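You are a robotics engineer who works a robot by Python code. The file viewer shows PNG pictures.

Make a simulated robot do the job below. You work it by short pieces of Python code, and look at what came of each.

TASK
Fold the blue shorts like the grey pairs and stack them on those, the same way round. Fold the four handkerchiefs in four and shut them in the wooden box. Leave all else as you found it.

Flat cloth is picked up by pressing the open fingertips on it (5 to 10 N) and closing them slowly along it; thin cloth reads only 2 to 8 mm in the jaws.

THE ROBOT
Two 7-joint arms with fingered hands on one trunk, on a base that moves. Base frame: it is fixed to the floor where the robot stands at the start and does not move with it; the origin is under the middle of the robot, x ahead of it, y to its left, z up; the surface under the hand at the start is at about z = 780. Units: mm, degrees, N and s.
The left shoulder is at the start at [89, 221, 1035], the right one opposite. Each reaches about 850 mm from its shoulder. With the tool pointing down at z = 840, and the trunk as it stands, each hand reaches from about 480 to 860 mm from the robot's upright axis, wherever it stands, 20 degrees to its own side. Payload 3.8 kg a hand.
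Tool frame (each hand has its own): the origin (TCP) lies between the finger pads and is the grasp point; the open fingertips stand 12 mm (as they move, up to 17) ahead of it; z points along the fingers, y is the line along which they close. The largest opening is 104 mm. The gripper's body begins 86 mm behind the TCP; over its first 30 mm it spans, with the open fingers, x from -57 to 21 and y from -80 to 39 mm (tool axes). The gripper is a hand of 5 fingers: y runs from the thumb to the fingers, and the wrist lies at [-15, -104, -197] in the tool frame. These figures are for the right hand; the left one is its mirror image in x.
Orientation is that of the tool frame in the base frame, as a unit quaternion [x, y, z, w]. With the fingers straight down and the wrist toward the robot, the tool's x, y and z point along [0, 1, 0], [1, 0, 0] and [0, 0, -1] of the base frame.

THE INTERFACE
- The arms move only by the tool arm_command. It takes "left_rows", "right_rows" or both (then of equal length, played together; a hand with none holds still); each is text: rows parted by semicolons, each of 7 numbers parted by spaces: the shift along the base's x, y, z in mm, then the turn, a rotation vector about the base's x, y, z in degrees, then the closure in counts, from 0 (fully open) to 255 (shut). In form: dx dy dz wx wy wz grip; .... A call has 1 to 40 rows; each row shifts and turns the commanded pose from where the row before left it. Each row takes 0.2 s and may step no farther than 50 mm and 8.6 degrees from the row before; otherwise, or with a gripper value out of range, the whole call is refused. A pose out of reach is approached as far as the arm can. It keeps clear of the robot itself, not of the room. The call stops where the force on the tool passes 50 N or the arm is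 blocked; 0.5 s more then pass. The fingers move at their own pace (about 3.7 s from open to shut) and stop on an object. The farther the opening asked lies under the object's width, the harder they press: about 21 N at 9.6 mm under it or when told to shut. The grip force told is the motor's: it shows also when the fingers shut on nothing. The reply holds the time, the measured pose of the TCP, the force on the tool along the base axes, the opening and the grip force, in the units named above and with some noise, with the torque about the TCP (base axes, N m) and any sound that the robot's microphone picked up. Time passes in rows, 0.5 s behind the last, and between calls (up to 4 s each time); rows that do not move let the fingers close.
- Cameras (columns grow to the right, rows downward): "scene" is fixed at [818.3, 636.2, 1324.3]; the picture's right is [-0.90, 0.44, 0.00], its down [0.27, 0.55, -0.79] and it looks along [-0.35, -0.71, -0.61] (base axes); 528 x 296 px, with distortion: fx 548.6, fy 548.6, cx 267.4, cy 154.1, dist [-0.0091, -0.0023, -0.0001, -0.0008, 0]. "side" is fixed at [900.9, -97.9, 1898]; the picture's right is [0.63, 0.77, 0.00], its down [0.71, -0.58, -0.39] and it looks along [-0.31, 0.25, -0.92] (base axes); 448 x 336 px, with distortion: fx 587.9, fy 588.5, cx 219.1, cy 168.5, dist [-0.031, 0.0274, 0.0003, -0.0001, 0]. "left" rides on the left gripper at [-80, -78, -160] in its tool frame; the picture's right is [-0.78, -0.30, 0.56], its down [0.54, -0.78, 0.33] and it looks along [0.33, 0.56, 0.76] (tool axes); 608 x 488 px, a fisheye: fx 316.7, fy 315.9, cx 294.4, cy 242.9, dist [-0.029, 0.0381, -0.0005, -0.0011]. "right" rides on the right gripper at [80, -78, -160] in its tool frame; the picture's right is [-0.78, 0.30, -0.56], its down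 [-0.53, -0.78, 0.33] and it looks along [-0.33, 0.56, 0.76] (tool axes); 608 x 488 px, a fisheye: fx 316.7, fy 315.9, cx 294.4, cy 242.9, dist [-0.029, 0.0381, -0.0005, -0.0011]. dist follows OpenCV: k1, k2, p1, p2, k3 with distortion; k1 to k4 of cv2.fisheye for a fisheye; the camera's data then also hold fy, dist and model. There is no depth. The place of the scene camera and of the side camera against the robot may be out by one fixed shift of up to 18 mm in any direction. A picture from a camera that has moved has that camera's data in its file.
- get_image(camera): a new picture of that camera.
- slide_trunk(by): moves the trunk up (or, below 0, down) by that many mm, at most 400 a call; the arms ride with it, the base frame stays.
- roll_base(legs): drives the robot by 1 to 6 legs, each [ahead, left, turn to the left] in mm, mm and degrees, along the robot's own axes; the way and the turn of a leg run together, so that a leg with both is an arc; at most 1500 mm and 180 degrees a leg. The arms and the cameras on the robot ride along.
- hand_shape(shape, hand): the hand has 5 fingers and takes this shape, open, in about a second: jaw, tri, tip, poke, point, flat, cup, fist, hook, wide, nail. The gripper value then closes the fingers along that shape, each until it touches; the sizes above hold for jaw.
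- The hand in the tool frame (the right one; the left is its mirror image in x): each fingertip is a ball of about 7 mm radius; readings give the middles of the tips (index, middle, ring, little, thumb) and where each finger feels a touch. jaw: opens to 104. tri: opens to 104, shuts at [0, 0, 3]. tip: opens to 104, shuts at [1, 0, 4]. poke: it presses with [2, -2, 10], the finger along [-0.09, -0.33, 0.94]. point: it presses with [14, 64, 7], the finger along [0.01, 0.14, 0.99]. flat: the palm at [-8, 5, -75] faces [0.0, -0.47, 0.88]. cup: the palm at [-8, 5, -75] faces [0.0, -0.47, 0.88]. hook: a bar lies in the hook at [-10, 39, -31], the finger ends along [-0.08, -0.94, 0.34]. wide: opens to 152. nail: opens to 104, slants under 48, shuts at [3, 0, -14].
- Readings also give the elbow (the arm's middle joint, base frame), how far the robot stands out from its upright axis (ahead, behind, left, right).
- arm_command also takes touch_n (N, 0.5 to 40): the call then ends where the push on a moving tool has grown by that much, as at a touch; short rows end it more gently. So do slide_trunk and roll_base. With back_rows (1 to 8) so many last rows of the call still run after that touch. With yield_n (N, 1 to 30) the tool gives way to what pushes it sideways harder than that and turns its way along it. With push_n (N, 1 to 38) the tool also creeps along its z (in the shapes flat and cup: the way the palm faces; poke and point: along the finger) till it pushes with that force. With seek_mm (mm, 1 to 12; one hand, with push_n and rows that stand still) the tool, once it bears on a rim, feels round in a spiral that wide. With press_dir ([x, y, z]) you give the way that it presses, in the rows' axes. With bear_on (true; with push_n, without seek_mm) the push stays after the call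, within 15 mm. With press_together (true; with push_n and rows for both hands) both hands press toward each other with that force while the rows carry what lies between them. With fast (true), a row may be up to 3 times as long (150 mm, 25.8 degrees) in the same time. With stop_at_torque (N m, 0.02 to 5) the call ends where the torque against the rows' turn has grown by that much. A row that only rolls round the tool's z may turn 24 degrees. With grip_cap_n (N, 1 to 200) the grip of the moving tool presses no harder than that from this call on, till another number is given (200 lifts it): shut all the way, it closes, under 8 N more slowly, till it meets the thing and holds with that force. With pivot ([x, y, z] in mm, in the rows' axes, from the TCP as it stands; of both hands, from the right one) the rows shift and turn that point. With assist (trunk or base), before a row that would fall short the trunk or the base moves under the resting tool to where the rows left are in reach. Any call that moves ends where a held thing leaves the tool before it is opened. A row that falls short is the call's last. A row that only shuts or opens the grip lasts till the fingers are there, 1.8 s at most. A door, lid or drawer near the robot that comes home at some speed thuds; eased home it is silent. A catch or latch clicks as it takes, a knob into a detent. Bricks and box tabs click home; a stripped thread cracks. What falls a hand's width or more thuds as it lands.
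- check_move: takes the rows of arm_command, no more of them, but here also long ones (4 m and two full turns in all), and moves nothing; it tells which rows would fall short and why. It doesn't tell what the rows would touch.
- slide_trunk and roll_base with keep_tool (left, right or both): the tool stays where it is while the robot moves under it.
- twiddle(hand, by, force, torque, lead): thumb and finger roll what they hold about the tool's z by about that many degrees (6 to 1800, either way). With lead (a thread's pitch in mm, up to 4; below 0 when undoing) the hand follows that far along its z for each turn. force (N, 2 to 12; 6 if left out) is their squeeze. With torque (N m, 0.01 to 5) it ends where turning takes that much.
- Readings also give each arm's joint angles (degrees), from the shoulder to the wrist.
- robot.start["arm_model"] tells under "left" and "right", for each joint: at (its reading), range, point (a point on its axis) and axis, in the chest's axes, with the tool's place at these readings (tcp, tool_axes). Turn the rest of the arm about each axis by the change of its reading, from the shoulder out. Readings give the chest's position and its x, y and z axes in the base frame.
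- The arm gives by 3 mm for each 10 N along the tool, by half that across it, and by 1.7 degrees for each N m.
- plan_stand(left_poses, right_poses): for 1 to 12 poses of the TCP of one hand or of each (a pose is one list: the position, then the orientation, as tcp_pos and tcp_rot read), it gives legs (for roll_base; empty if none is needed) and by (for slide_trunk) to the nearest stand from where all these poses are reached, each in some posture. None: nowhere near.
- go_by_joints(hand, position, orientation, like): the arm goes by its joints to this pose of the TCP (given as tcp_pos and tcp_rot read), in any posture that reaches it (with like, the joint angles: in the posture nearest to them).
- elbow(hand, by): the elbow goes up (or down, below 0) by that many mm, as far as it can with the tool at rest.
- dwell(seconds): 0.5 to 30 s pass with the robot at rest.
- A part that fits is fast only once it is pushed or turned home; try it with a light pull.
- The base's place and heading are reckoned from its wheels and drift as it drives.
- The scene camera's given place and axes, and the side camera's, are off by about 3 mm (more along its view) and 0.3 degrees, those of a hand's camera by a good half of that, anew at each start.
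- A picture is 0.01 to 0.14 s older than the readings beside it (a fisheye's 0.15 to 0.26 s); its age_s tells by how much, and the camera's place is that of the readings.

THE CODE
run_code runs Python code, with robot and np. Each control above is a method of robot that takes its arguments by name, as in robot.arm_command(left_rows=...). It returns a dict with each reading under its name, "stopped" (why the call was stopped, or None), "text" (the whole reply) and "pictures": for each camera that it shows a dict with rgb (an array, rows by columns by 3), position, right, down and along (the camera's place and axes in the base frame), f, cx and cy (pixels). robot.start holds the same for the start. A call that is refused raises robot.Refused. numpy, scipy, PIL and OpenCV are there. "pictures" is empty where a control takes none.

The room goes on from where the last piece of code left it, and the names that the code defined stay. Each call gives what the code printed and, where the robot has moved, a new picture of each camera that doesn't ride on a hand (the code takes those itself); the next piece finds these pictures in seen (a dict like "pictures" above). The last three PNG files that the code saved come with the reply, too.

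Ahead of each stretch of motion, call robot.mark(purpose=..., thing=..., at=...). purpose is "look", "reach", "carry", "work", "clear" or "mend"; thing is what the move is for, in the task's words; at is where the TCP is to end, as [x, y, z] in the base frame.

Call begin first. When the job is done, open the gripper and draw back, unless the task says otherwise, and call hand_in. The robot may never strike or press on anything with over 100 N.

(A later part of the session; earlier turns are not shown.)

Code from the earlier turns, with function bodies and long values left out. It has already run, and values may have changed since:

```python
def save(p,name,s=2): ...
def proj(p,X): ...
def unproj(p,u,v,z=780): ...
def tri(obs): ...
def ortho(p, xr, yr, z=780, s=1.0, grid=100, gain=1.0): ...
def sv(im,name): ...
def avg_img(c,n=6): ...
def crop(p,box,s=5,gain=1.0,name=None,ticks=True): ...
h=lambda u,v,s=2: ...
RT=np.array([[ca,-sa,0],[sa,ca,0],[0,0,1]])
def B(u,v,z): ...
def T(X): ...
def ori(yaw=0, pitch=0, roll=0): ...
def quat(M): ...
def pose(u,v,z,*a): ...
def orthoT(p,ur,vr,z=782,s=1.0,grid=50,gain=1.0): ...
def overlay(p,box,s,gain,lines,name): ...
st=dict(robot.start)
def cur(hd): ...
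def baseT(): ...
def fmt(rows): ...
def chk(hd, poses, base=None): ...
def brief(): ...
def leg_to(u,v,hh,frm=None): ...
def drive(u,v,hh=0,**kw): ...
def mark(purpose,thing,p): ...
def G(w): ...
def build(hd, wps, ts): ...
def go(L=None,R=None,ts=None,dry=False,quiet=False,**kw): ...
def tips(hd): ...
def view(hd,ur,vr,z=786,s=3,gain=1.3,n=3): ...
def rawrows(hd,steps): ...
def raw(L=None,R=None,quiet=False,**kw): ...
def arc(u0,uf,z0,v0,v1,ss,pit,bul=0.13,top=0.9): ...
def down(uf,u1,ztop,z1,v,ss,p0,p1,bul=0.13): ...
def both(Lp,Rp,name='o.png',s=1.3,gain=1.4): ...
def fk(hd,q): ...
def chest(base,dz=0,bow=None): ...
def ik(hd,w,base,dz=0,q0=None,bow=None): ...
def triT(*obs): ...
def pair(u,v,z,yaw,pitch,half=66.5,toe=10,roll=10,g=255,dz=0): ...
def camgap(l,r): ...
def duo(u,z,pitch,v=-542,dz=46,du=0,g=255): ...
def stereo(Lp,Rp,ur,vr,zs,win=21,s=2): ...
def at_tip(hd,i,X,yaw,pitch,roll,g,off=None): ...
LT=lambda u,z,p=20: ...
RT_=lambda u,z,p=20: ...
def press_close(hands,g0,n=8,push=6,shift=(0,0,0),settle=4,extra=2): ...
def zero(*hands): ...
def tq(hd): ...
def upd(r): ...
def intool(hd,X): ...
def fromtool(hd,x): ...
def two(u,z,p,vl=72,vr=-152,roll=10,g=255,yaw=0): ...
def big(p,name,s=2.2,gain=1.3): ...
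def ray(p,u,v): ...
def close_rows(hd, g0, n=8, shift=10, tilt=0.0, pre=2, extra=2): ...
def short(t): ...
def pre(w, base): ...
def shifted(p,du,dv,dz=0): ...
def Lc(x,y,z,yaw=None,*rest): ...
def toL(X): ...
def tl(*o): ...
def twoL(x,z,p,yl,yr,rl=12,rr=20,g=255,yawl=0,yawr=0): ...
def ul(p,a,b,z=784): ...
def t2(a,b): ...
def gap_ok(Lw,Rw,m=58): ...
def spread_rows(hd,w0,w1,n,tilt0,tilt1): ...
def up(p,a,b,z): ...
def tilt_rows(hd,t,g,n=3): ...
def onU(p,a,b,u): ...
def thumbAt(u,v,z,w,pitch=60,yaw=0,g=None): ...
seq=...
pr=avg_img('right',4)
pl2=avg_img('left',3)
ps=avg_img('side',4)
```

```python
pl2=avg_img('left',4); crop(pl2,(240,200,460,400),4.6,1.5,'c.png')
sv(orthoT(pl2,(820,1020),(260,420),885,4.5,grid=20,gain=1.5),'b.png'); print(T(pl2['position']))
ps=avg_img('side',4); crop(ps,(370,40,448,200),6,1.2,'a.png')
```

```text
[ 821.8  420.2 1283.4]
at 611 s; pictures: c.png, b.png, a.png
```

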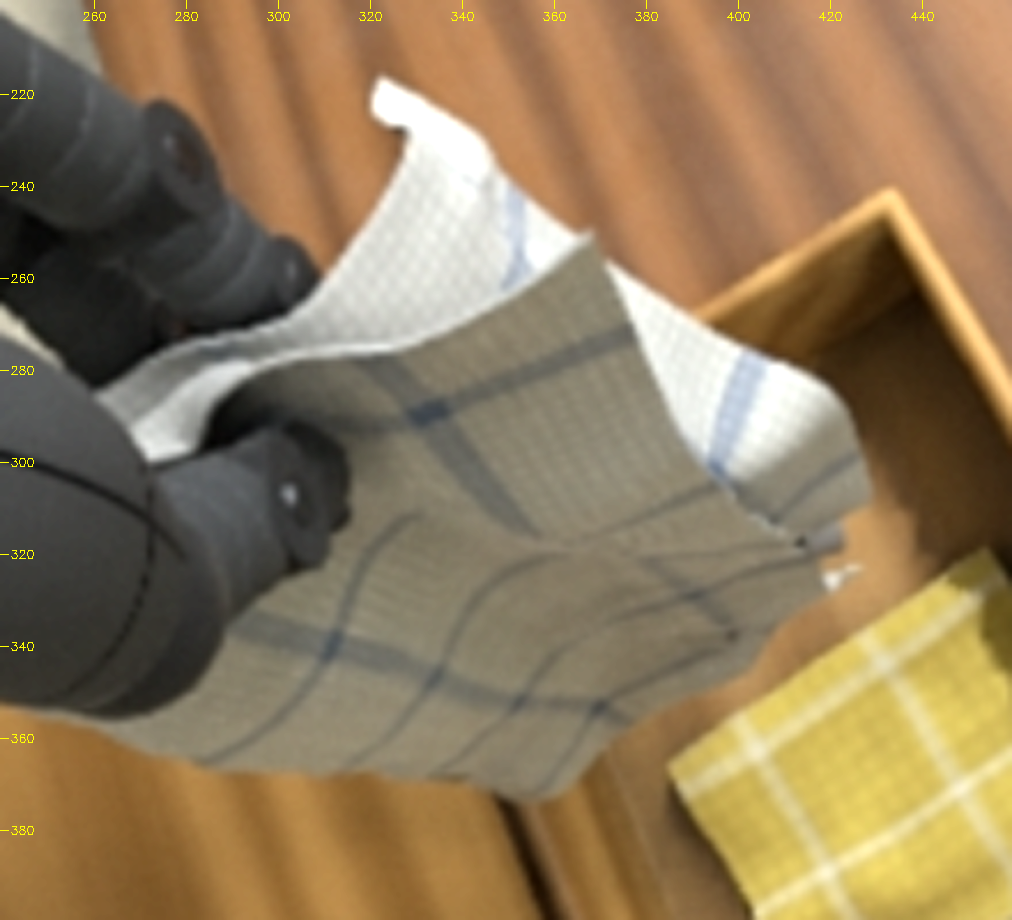

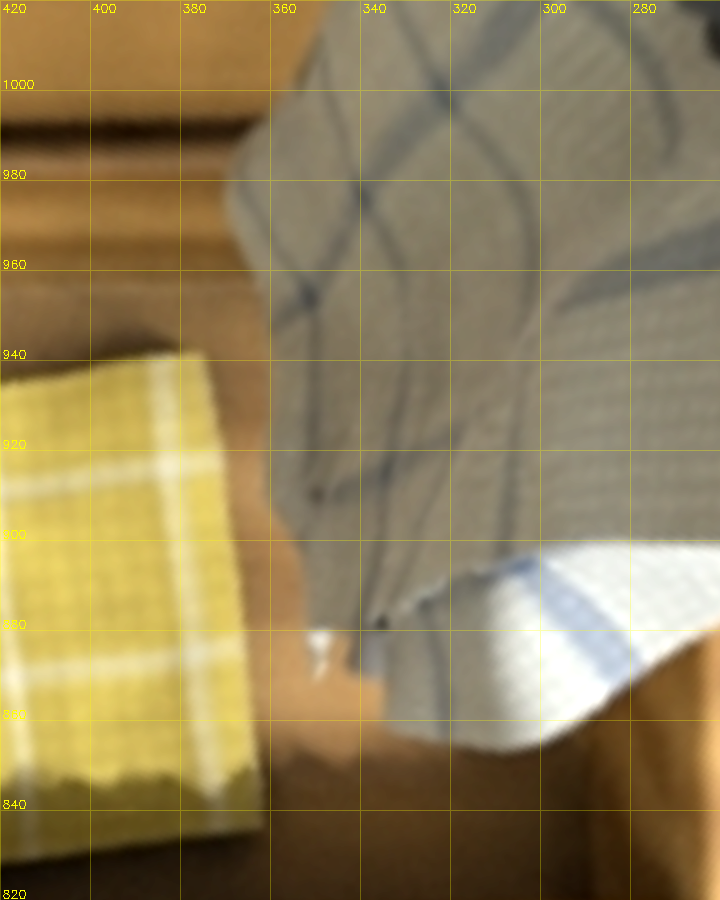

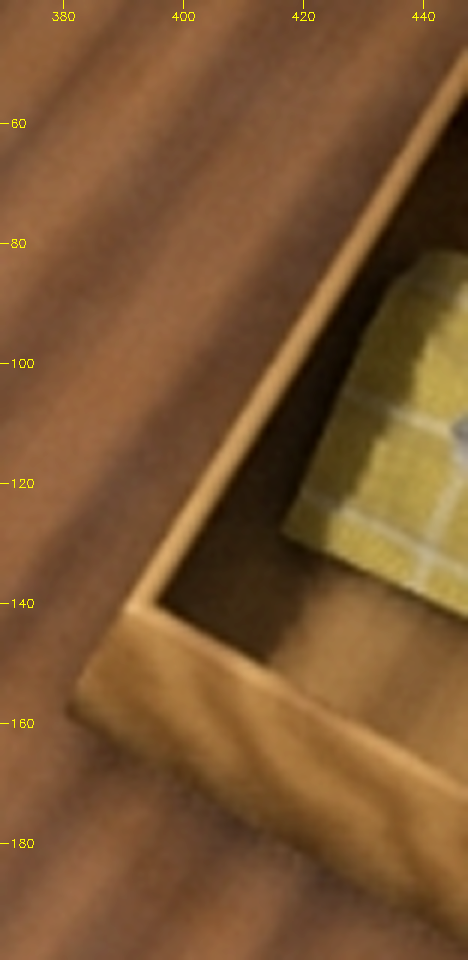

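```python
mark('work','white handkerchief',(899,497,905))
go(L=[(893,318,1045,-96,0,0,255),(893,338,1021,-96,0,0,255),(893,376,1008,-96,-2,0,255),(895,423,977,-95,-4,0,255),(897,470,937,-94,-7,0,255),(899,497,905,-93,-10,0,255)],ts=[6,9,12,16,20,24])
pl2=avg_img('left',4); big(pl2,'c.png',1.7,1.3)
sv(orthoT(pl2,(800,1000),(260,560),802,3.3,grid=20,gain=1.3),'b.png')
ps=avg_img('side',4); sv(orthoT(shifted(ps,-6,-24),(800,1000),(260,560),802,3.3,grid=20,gain=1.3),'a.png')
```

```text
t616.0 base[217.  387.6 -31.3] l: p[899.3 496.  904.1] F[ 0.8  0.1 -0.1] w1.1 gf21.2 | r: p[ 475.1 -156.1  957.2] F[0.  0.4 0.4] w35.9 gf0.0
at 616 s; pictures: scene, side, c.png, b.png, a.png
```

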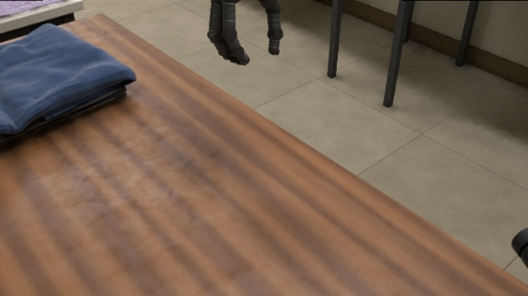

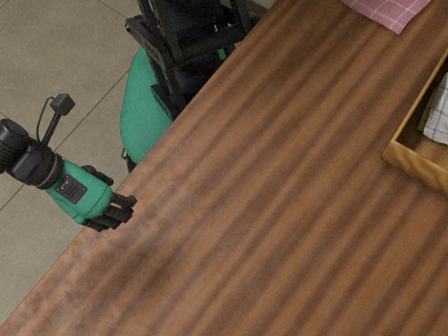

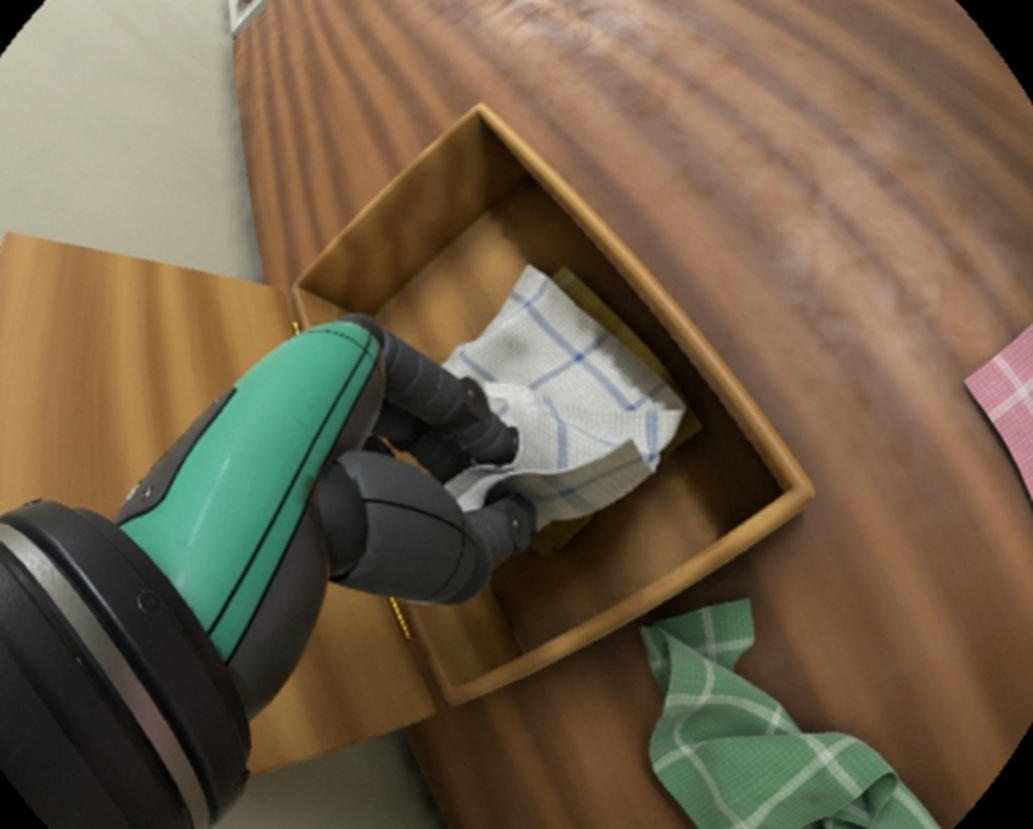

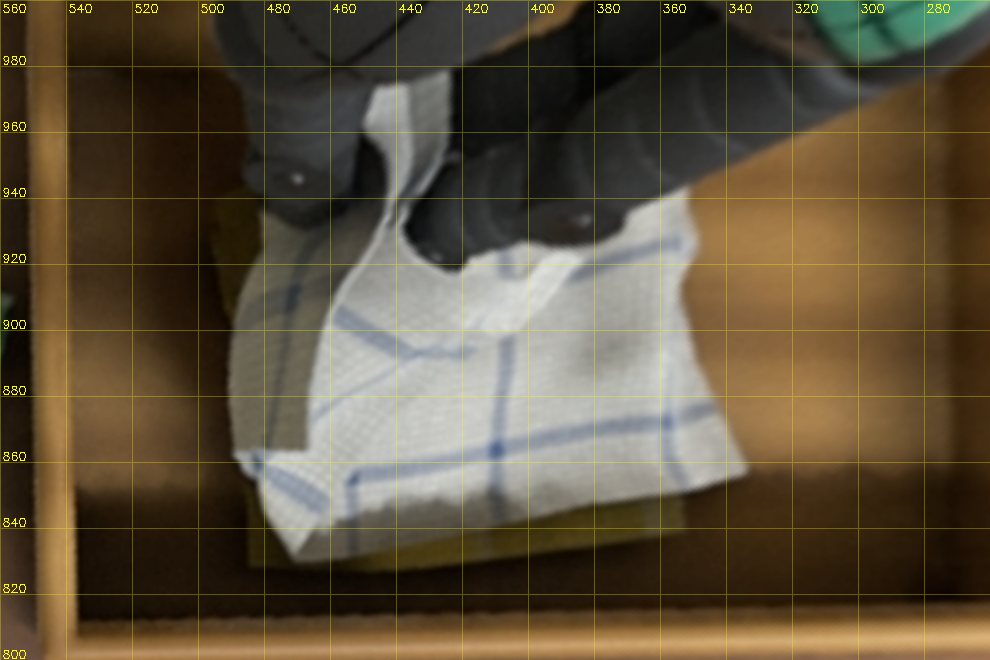

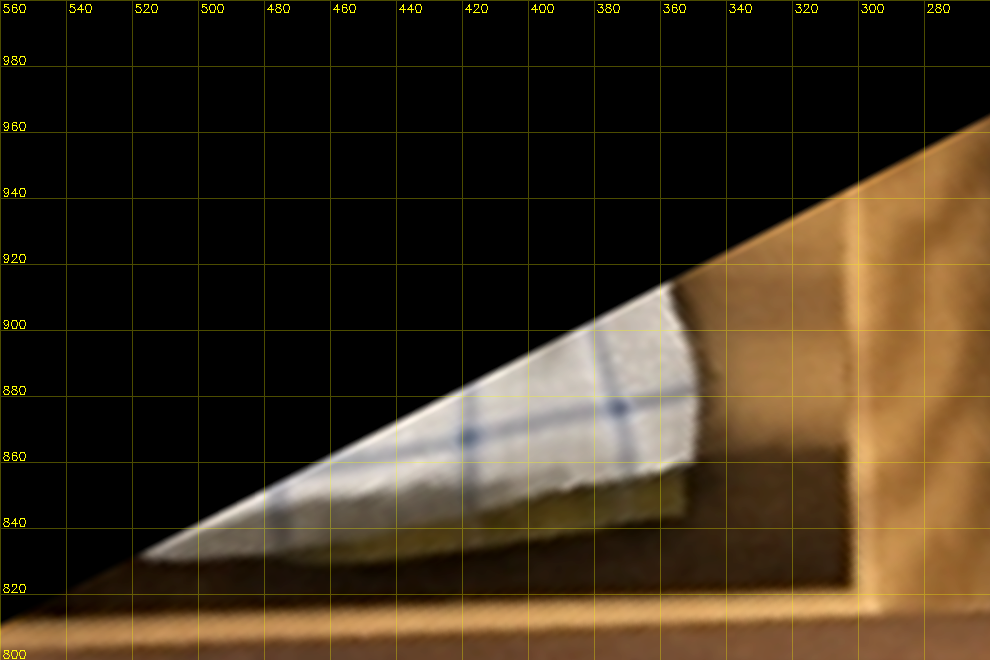

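```python
mark('work','white handkerchief',(908,372,828))
go(L=[(902,455,903,-92,-16,0,255),(905,410,882,-91,-23,0,255),(907,381,849,-90,-27,0,255),(908,372,828,-90,-28,0,255)],ts=[3,7,11,14])
pl2=avg_img('left',4); big(pl2,'c.png',1.7,1.3)
sv(orthoT(pl2,(800,1000),(260,560),812,3.3,grid=20,gain=1.3),'b.png')
ps=avg_img('side',4); sv(orthoT(shifted(ps,-6,-24),(800,1000),(260,560),812,3.3,grid=20,gain=1.3),'a.png')
```

```text
t619.3 base[217.  387.6 -31.3] l: p[908.3 372.3 828.1] F[ 1.3 -0.7  0. ] w1.1 gf20.9 | r: p[ 475.1 -156.2  957.2] F[0.1 0.4 0.5] w35.9 gf0.0
at 619 s; pictures: scene, side, c.png, b.png, a.png
```

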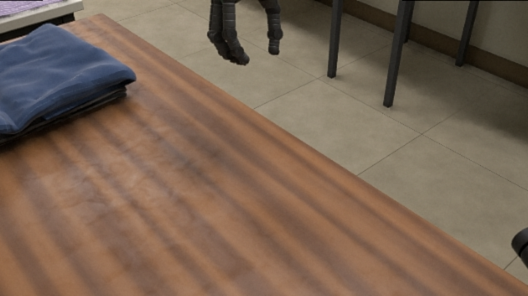

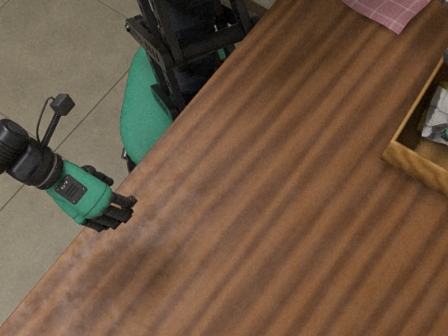

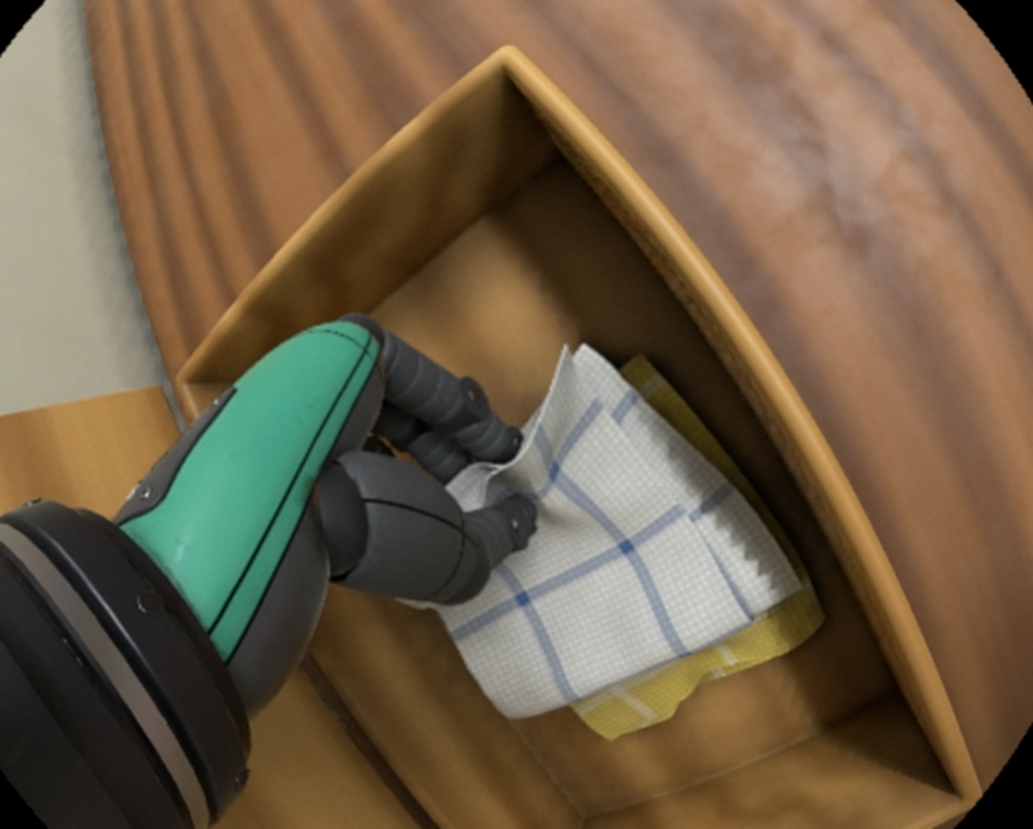

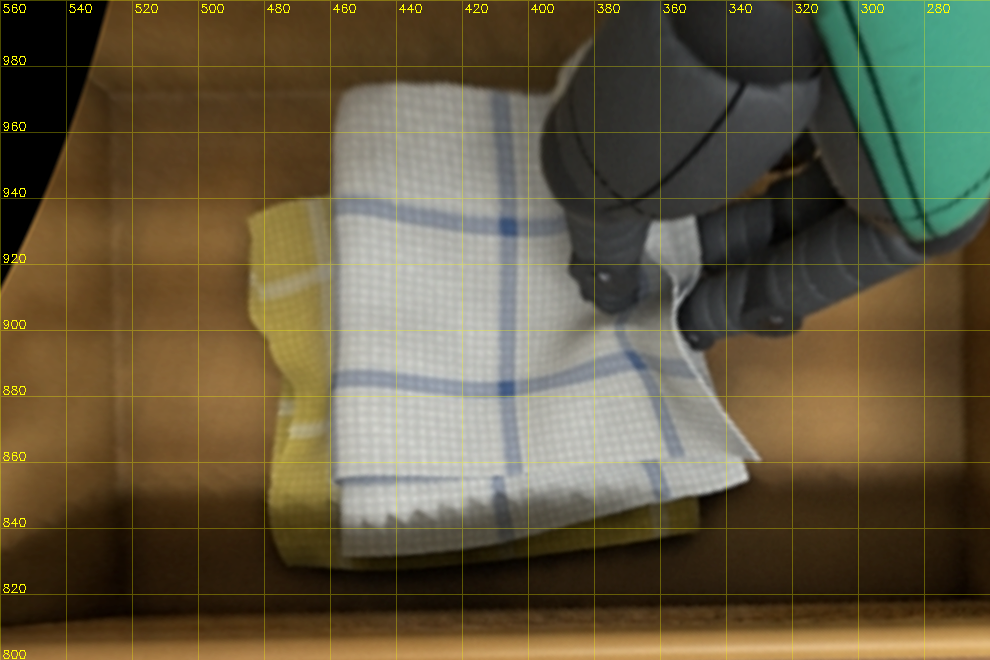

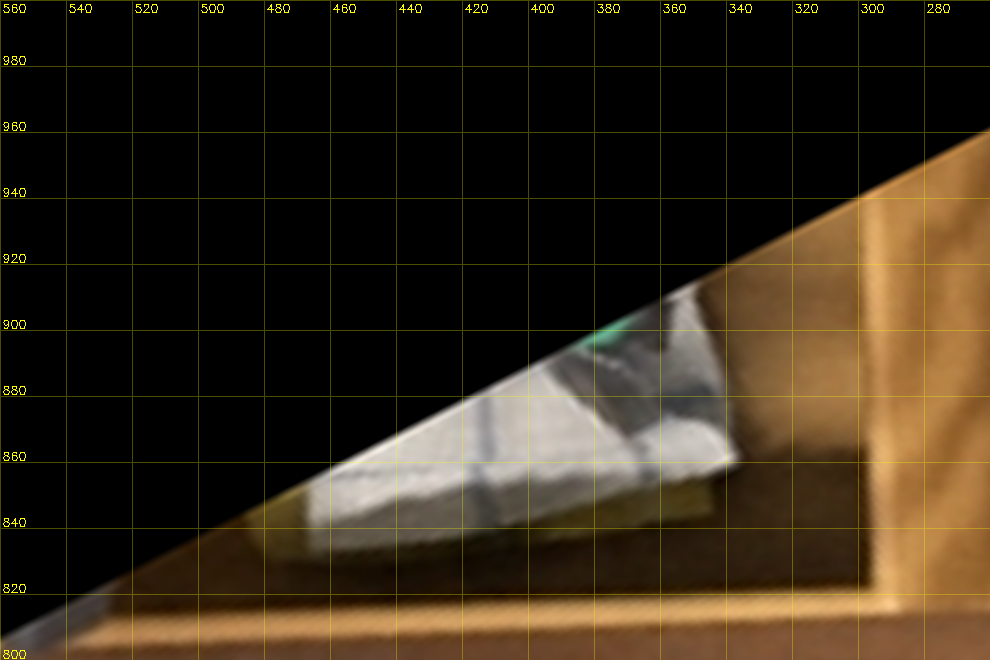

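```python
mark('clear','white handkerchief',(900,350,960))
go(L=[(908,362,832,-90,-28,0,G(24)),(908,343,842,-90,-25,0,G(36)),(907,335,880,-90,-15,0,G(40)),(895,350,960,-85,0,0,G(40))],ts=[4,7,10,15])
pl2=avg_img('left',4); big(pl2,'c.png',1.7,1.3)
sv(orthoT(pl2,(800,1000),(260,560),815,3.3,grid=20,gain=1.3),'b.png')
ps=avg_img('side',4); sv(orthoT(shifted(ps,-6,-24),(800,1000),(260,560),812,3.3,grid=20,gain=1.3),'a.png')
```

```text
t622.8 base[217.  387.6 -31.3] l: p[894.8 350.7 960.6] F[-0.3 -0.5 -0.2] w39.7 gf0.0 | r: p[ 475.  -156.2  957.2] F[-0.1  0.4  0.3] w35.9 gf0.0
at 623 s; pictures: scene, side, c.png, b.png, a.png
```

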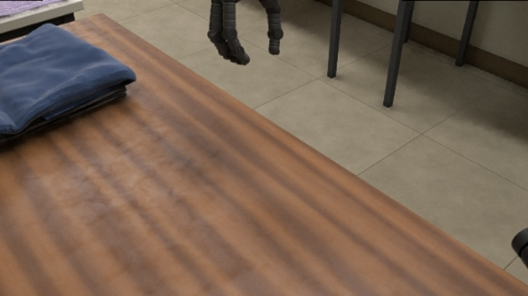

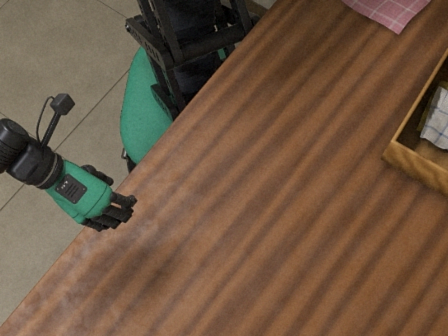

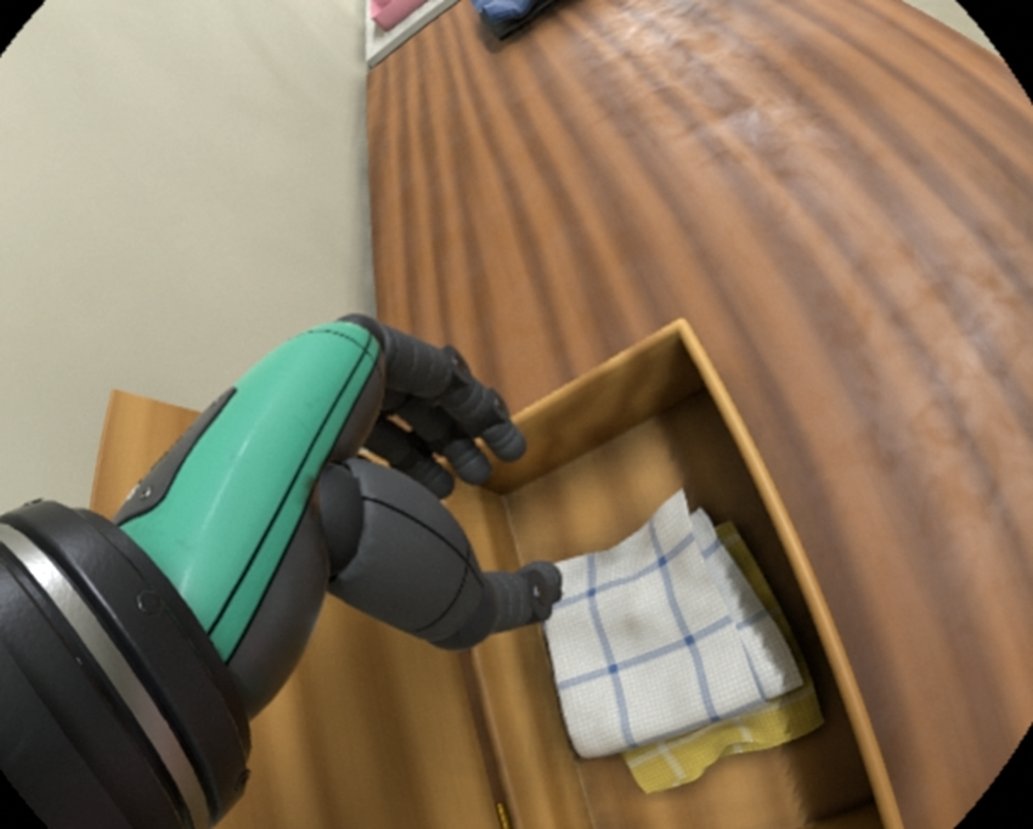

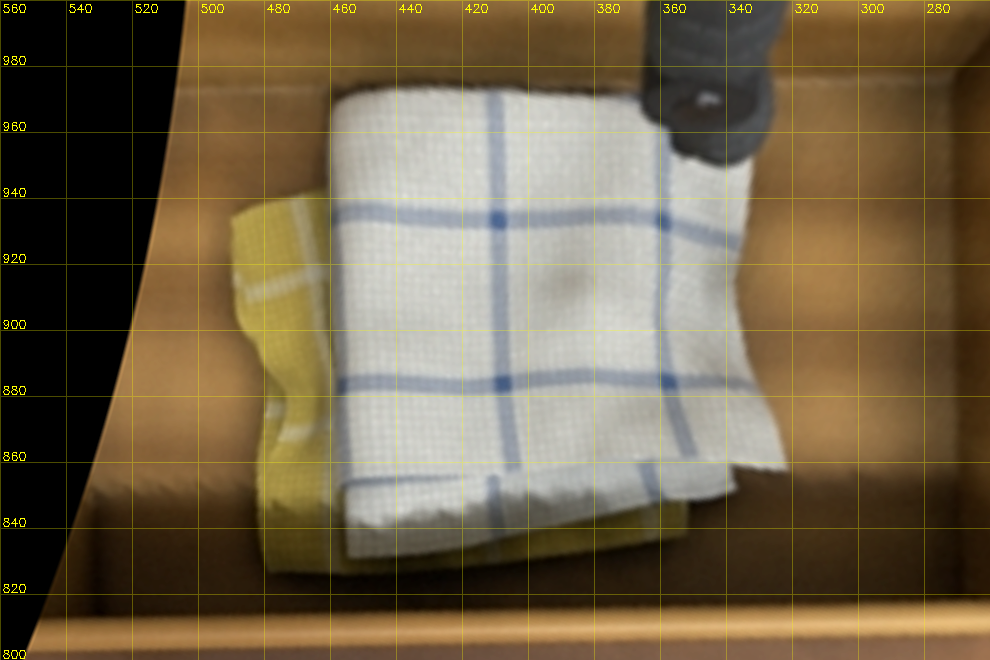

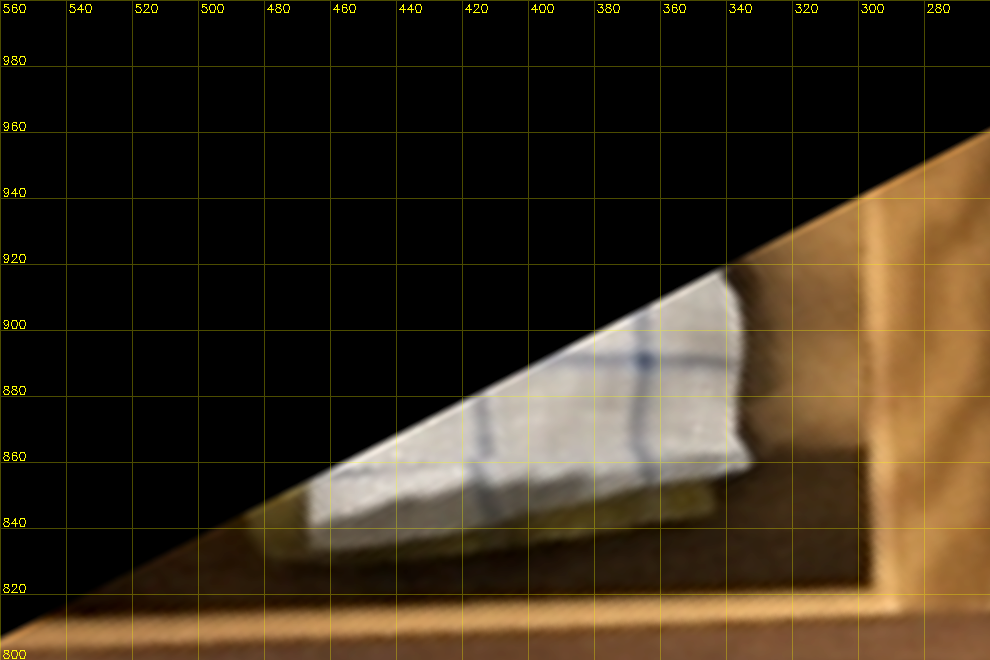

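```python
mark('reach','mint handkerchief',(860,610,900))
go(L=(872,520,960,-50,0,0,G(32)),ts=[8])
pm1=avg_img('left',4); big(pm1,'a.png',1.7,1.2)
go(L=(868,625,905,-10,0,0,G(26)),ts=[7])
pm2=avg_img('left',4); big(pm2,'c.png',1.7,1.2)
sv(orthoT(pm1,(800,1060),(540,820),786,3.3,grid=20,gain=1.3),'b.png'); print(T(st['left_elbow']))
```

```text
t624.8 base[217.  387.6 -31.3] l: p[871.9 519.3 959.5] F[ 0.3  0.5 -0.1] w32.7 gf0.0 | r: p[ 475.  -156.1  957.2] F[-0.1  0.5  0.4] w35.9 gf0.1  
t626.6 base[217.  387.6 -31.3] l: p[868.  624.9 904.2] F[0.1 0.1 0. ] w27.8 gf0.0 | r: p[ 475.  -156.1  957.2] F[0.  0.4 0.4] w35.9 gf0.0  
[493.1 745.7 942.8]
at 627 s; pictures: scene, side, a.png, c.png, b.png
```

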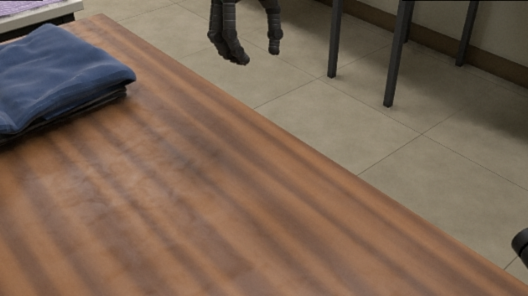

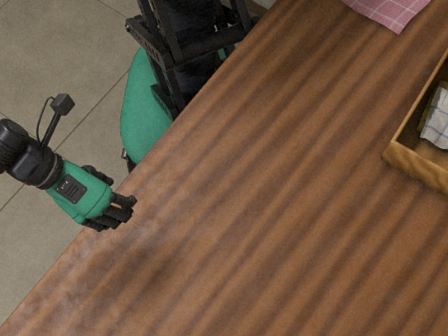

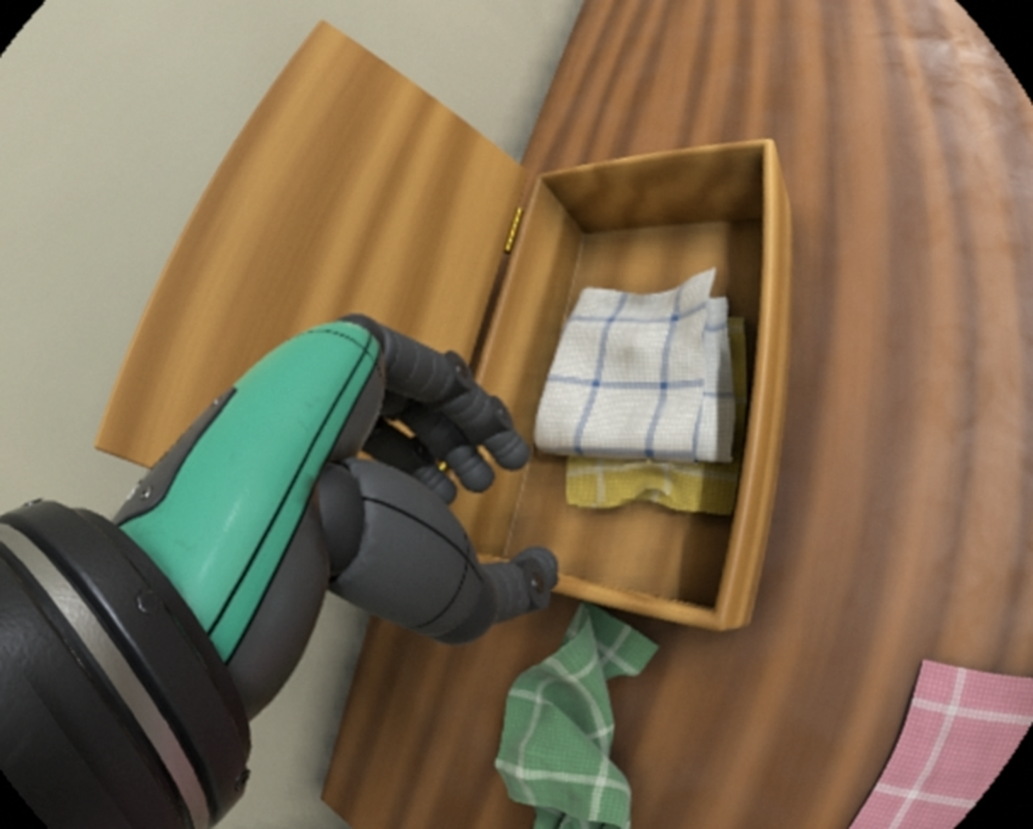

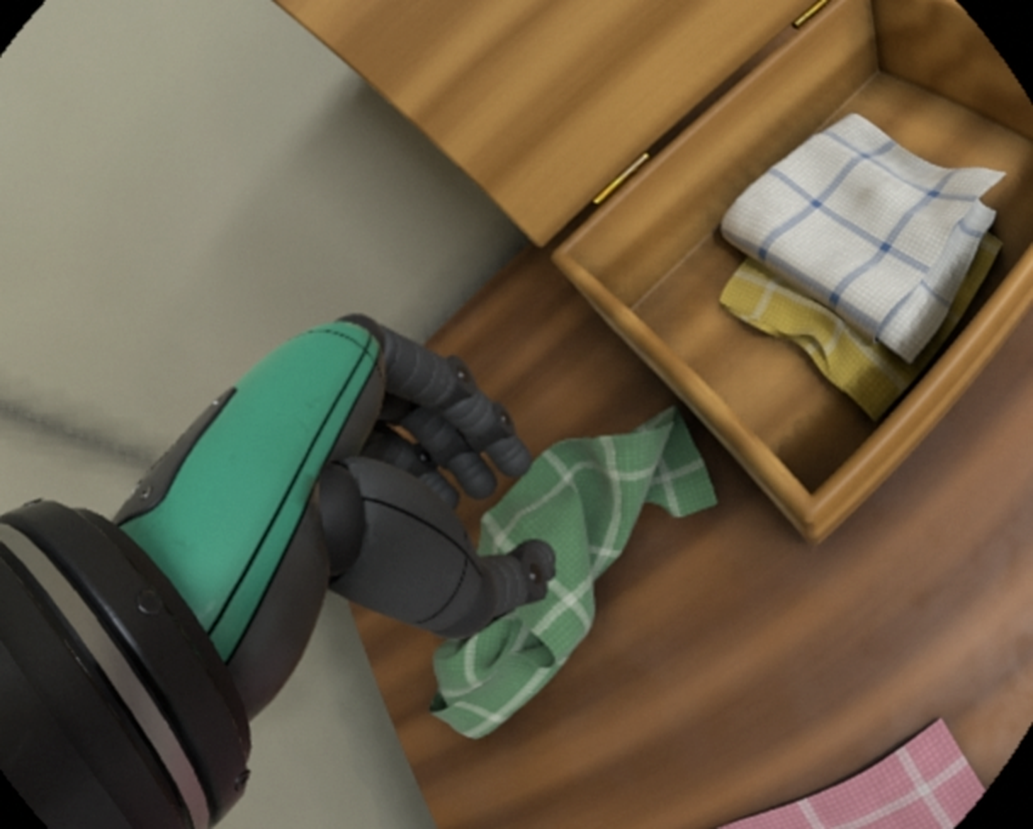

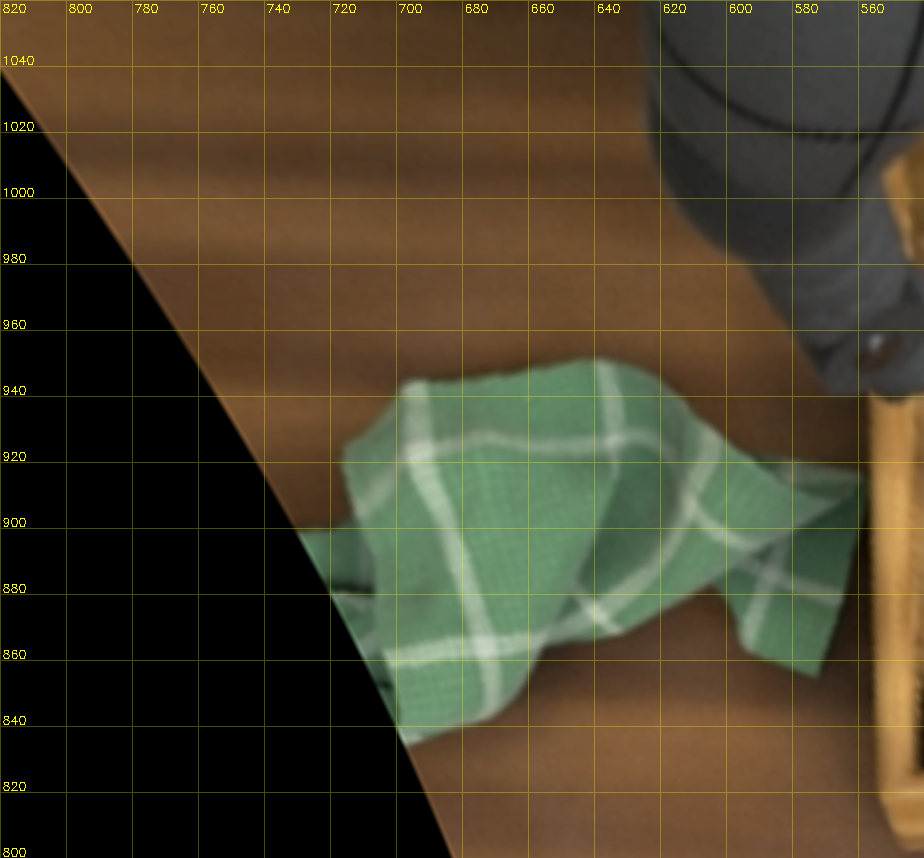

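```python
crop(pm2,(240,230,440,445),5,1.5,'a.png')
sv(orthoT(pm2,(800,1000),(540,830),784,3.6,grid=20,gain=1.5),'b.png')
crop(pm1,(280,340,400,488),6,1.5,'c.png')
```

```text
at 627 s; pictures: a.png, b.png, c.png
```

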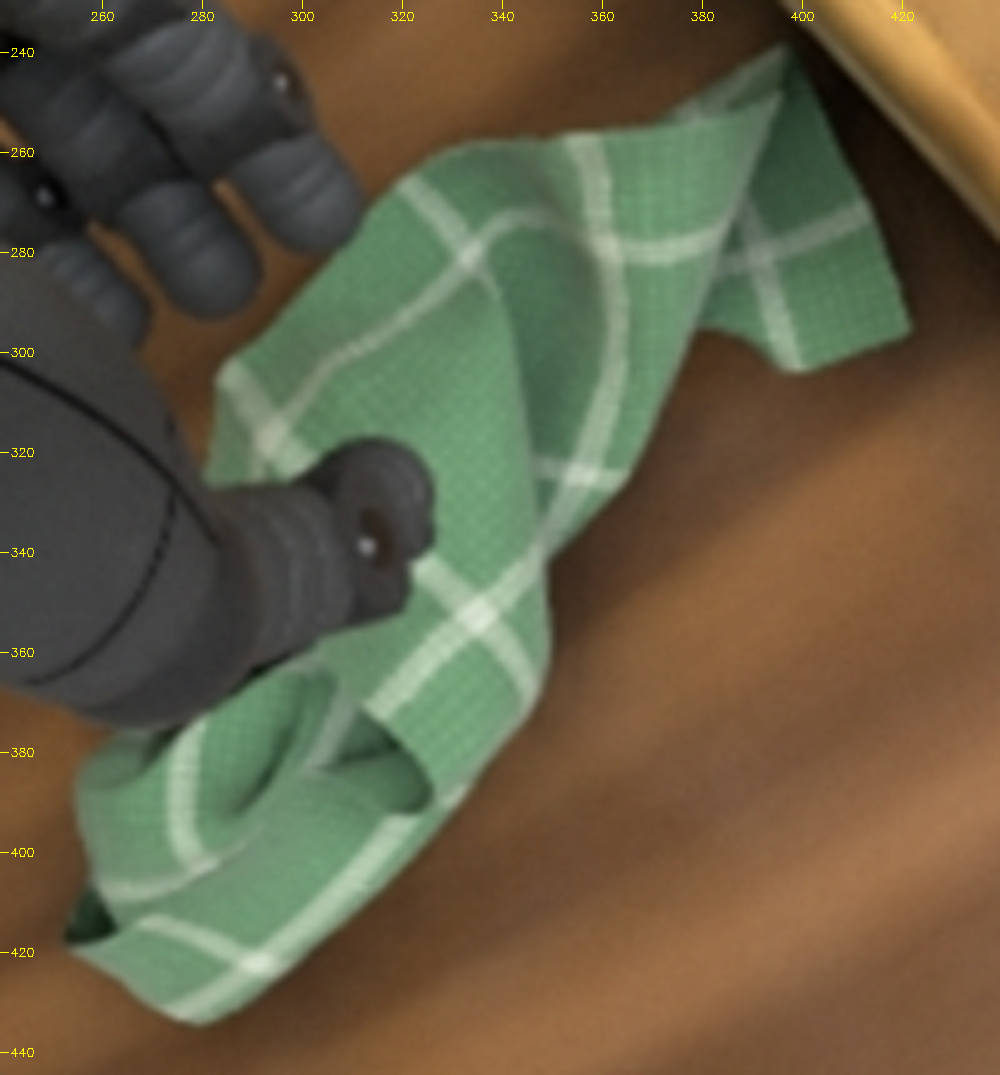

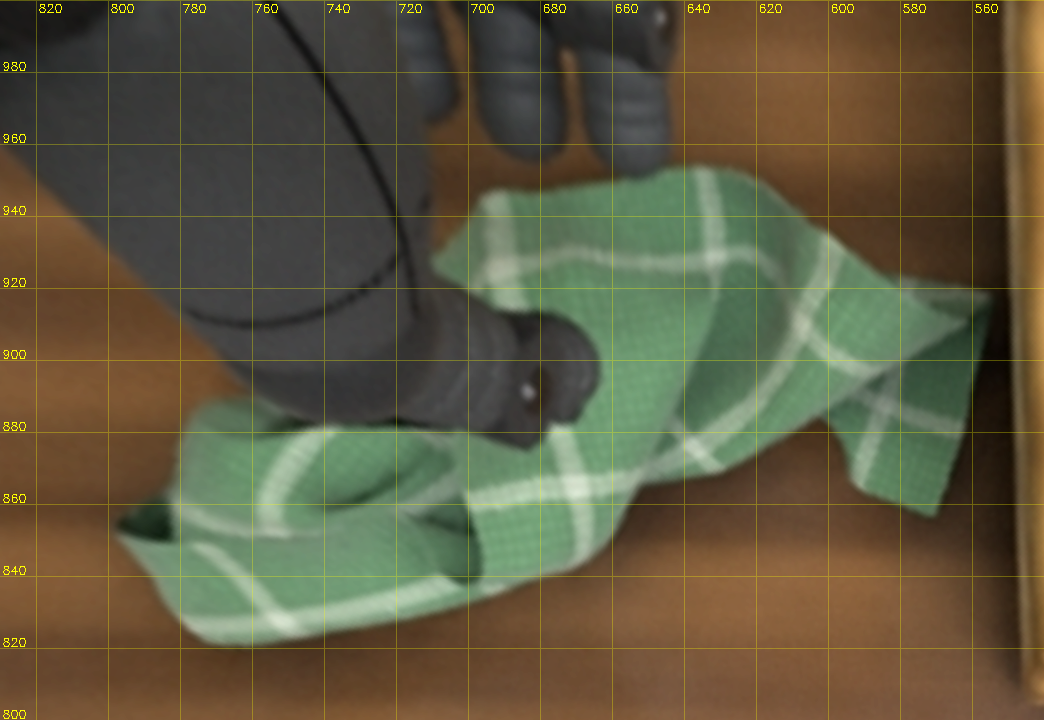

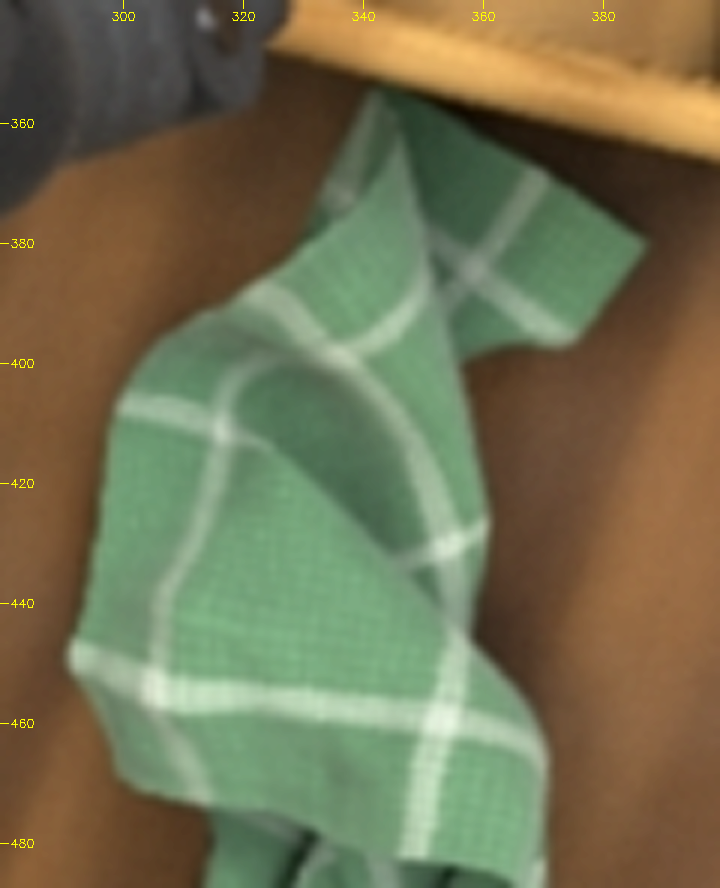

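```python
for n,a,b in [('C2 tip',(396,248),(346,362)),('C2 cross',(360.5,278),(336,398)),('C2 stripe at eB',(384,277),(350.5,386.5)),('C2 stripe at eA',(356,256.5),(322,387.5)),('next cross A',(333.5,281),(316,411.5)),('next cross B',(355,324.5),(354.5,430)),('next eB',(365,325.5),(361,426.5)),('C1 cross',(391,281),(358.5,384)),('C1 tip',(422,295),(387.5,380)),('C1 e2 stripe',(397.5,304),(374,396.5)),('C1 e1 stripe',(413,271),(370,368.5)),('e1 far',(396,238),(343,354.5)),('top cross',(335.5,353),(353,459))]:
    print(n,triT((pm2,*a),(pm1,*b)))
print('box left wall',[T(unproj(pm2,a/1.7,b/1.7,864)).round(0) for a,b in[(555,262),(812,541),(690,407)]])
```

```text
C2 tip (array([888.6, 560.9, 830.2]), array([0.1, 0.1]))
C2 cross (array([885.7, 598. , 836.2]), array([0.3, 0.3]))
C2 stripe at eB (array([876.8, 583.3, 829. ]), array([0.4, 0.4]))
C2 stripe at eA (array([893.6, 588.1, 855.2]), array([0.3, 0.3]))
next cross A (array([905.8, 621.1, 827.2]), array([0.8, 0.8]))
next cross B (array([861.9, 626.5, 823.1]), array([0.3, 0.3]))
next eB (array([853. , 617.5, 832.7]), array([0.1, 0.1]))
C1 cross (array([879.7, 583. , 803.5]), array([0.2, 0.2]))
C1 tip (array([847.2, 568.7, 815.9]), array([0.7, 0.7]))
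C1 e2 stripe (array([857.3, 589.8, 809.4]), array([0.2, 0.2]))
C1 e1 stripe (array([867.9, 562.2, 816.9]), array([0.7, 0.7]))
e1 far (array([897.2, 555.2, 825.2]), array([0.7, 0.7]))
top cross (array([832.6, 628.9, 887.1]), array([0.4, 0.4]))
box left wall [array([987., 551., 864.]), array([799., 548., 864.]), array([872., 551., 864.])]
at 627 s; pictures: none, as the robot has not moved
```

```python
mark('reach','mint handkerchief',(886,591,837))
M=RT.T@ori(8,-8,28); tgt=np.array([886,591,837.]); p1=tgt-42*M[:,2]; print(p1.round(1))
go(L=[(*p1,8,-8,28,G(44)),(*tgt,8,-8,28,G(44))],ts=[7,11],dry=True)
go(L=(*p1,8,-8,28,G(44)),ts=[7])
pm3=avg_img('left',4); crop(pm3,(230,190,450,420),4.5,1.5,'a.png'); print(tips('left').round(0),T(st['left_elbow']),T(pm3['position']))
```

```text
[893.9 572.2 873.7]
left max step 15.8 4.7
every row is in reach
t628.4 base[217.  387.6 -31.3] l: p[893.9 571.9 874.1] F[ 0.6 -1.1  0.9] w44.8 gf0.0 | r: p[ 475.2 -156.3  957. ] F[-0.1  0.4  0.5] w35.9 gf0.1  
[[922. 573. 863.]
 [922. 587. 872.]
 [920. 600. 883.]
 [925. 609. 900.]
 [865. 570. 876.]] [589.5 691.7 982. ] [851.6 418.4 988. ]
at 628 s; pictures: scene, side, a.png
```

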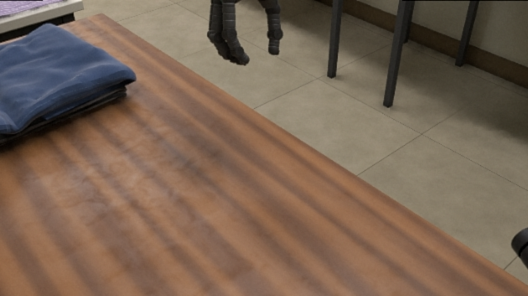

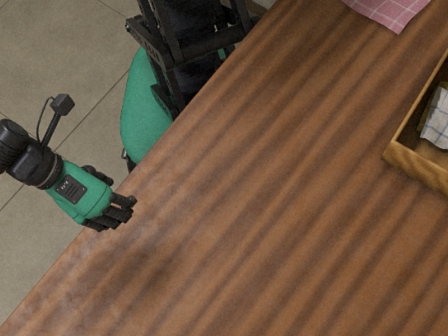

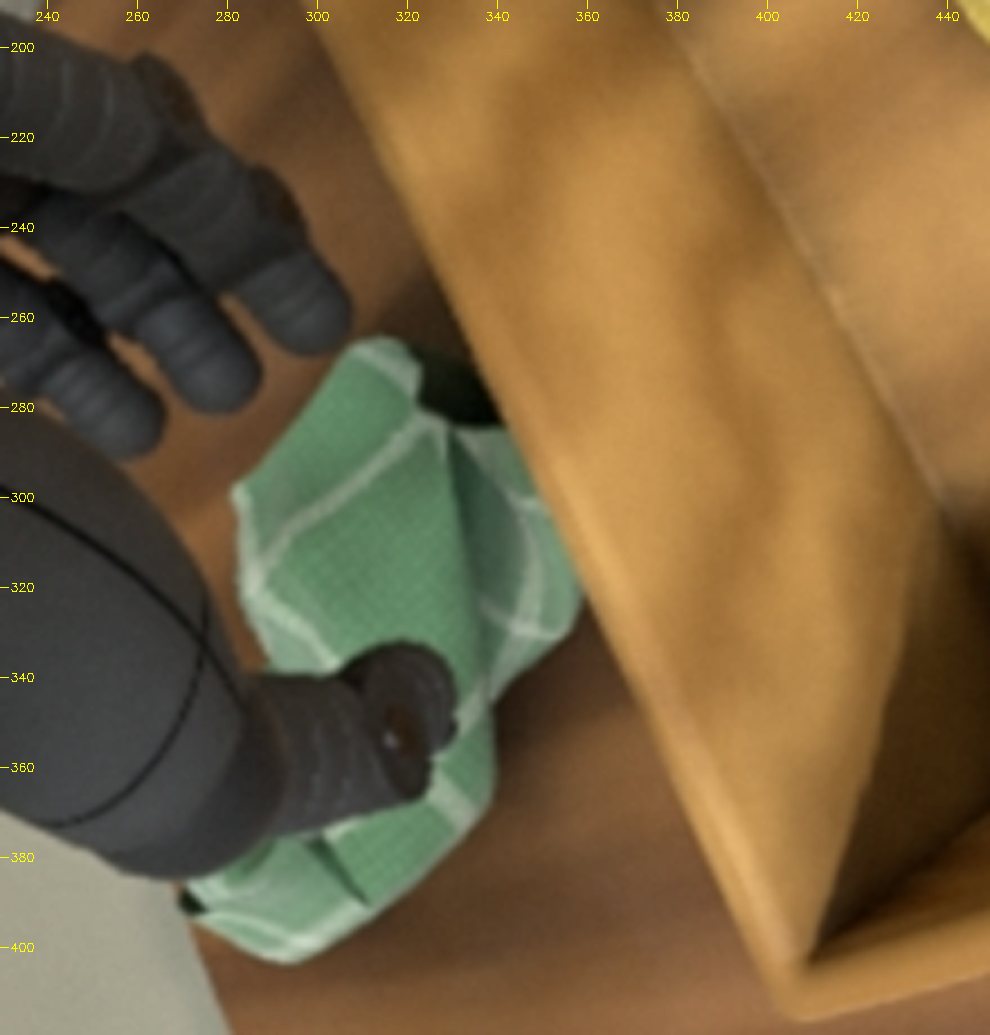

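```python
for n,a,b,c in [('C2 cross',(360.5,278),(336,398),(346.5,301)),('cross A',(333.5,281),(316,411.5),(324,283)),('cross B',(355,324.5),(354.5,430),(346,329)),('next eB',(365,325.5),(361,426.5),(355,330.5)),('cross A2',(293,318),(305.5,454.5),(285,320)),('eA2',(284,304),(291.5,449),(282,299))]:
    print(n,'123',triT((pm2,*a),(pm1,*b),(pm3,*c)),'23',triT((pm2,*a),(pm3,*c)),'12',triT((pm2,*a),(pm1,*b)))
print([ (T(p['position']).round(0),p.get('age_s')) for p in (pm1,pm2,pm3)])
```

```text
C2 cross 123 (array([895.3, 602.5, 811.2]), array([2.4, 1.6, 3.6])) 23 (array([894.6, 601.4, 811.8]), array([2.9, 2.9])) 12 (array([885.7, 598. , 836.2]), array([0.3, 0.3]))
cross A 123 (array([920.2, 629.1, 799.7]), array([1.3, 1.3, 0.2])) 23 (array([919.6, 627.7, 800.8]), array([0.4, 0.4])) 12 (array([905.8, 621.1, 827.2]), array([0.8, 0.8]))
cross B 123 (array([873.7, 636.7, 790. ]), array([0.8, 1. , 0.6])) 23 (array([873.9, 635.8, 791. ]), array([0.3, 0.3])) 12 (array([861.9, 626.5, 823.1]), array([0.3, 0.3]))
next eB 123 (array([868.7, 630.8, 785.8]), array([1.4, 1.3, 0.8])) 23 (array([868.7, 629.4, 787.1]), array([0.8, 0.8])) 12 (array([853. , 617.5, 832.7]), array([0.1, 0.1]))
cross A2 123 (array([904.6, 673.9, 824.2]), array([1. , 0.5, 1.1])) 23 (array([904.5, 673.3, 824.6]), array([1., 1.])) 12 (array([903.2, 673. , 825.7]), array([0.6, 0.6]))
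eA2 123 (array([928.1, 680.3, 814.5]), array([1. , 0.7, 0.9])) 23 (array([927.9, 679.3, 815.2]), array([0.9, 0.9])) 12 (array([923.7, 676.8, 821.3]), array([0.7, 0.7]))
[(array([ 760.,  528., 1120.]), 0.21), (array([ 777.,  559., 1065.]), 0.219), (array([852., 418., 988.]), 0.228)]
at 628 s; pictures: none, as the robot has not moved
```

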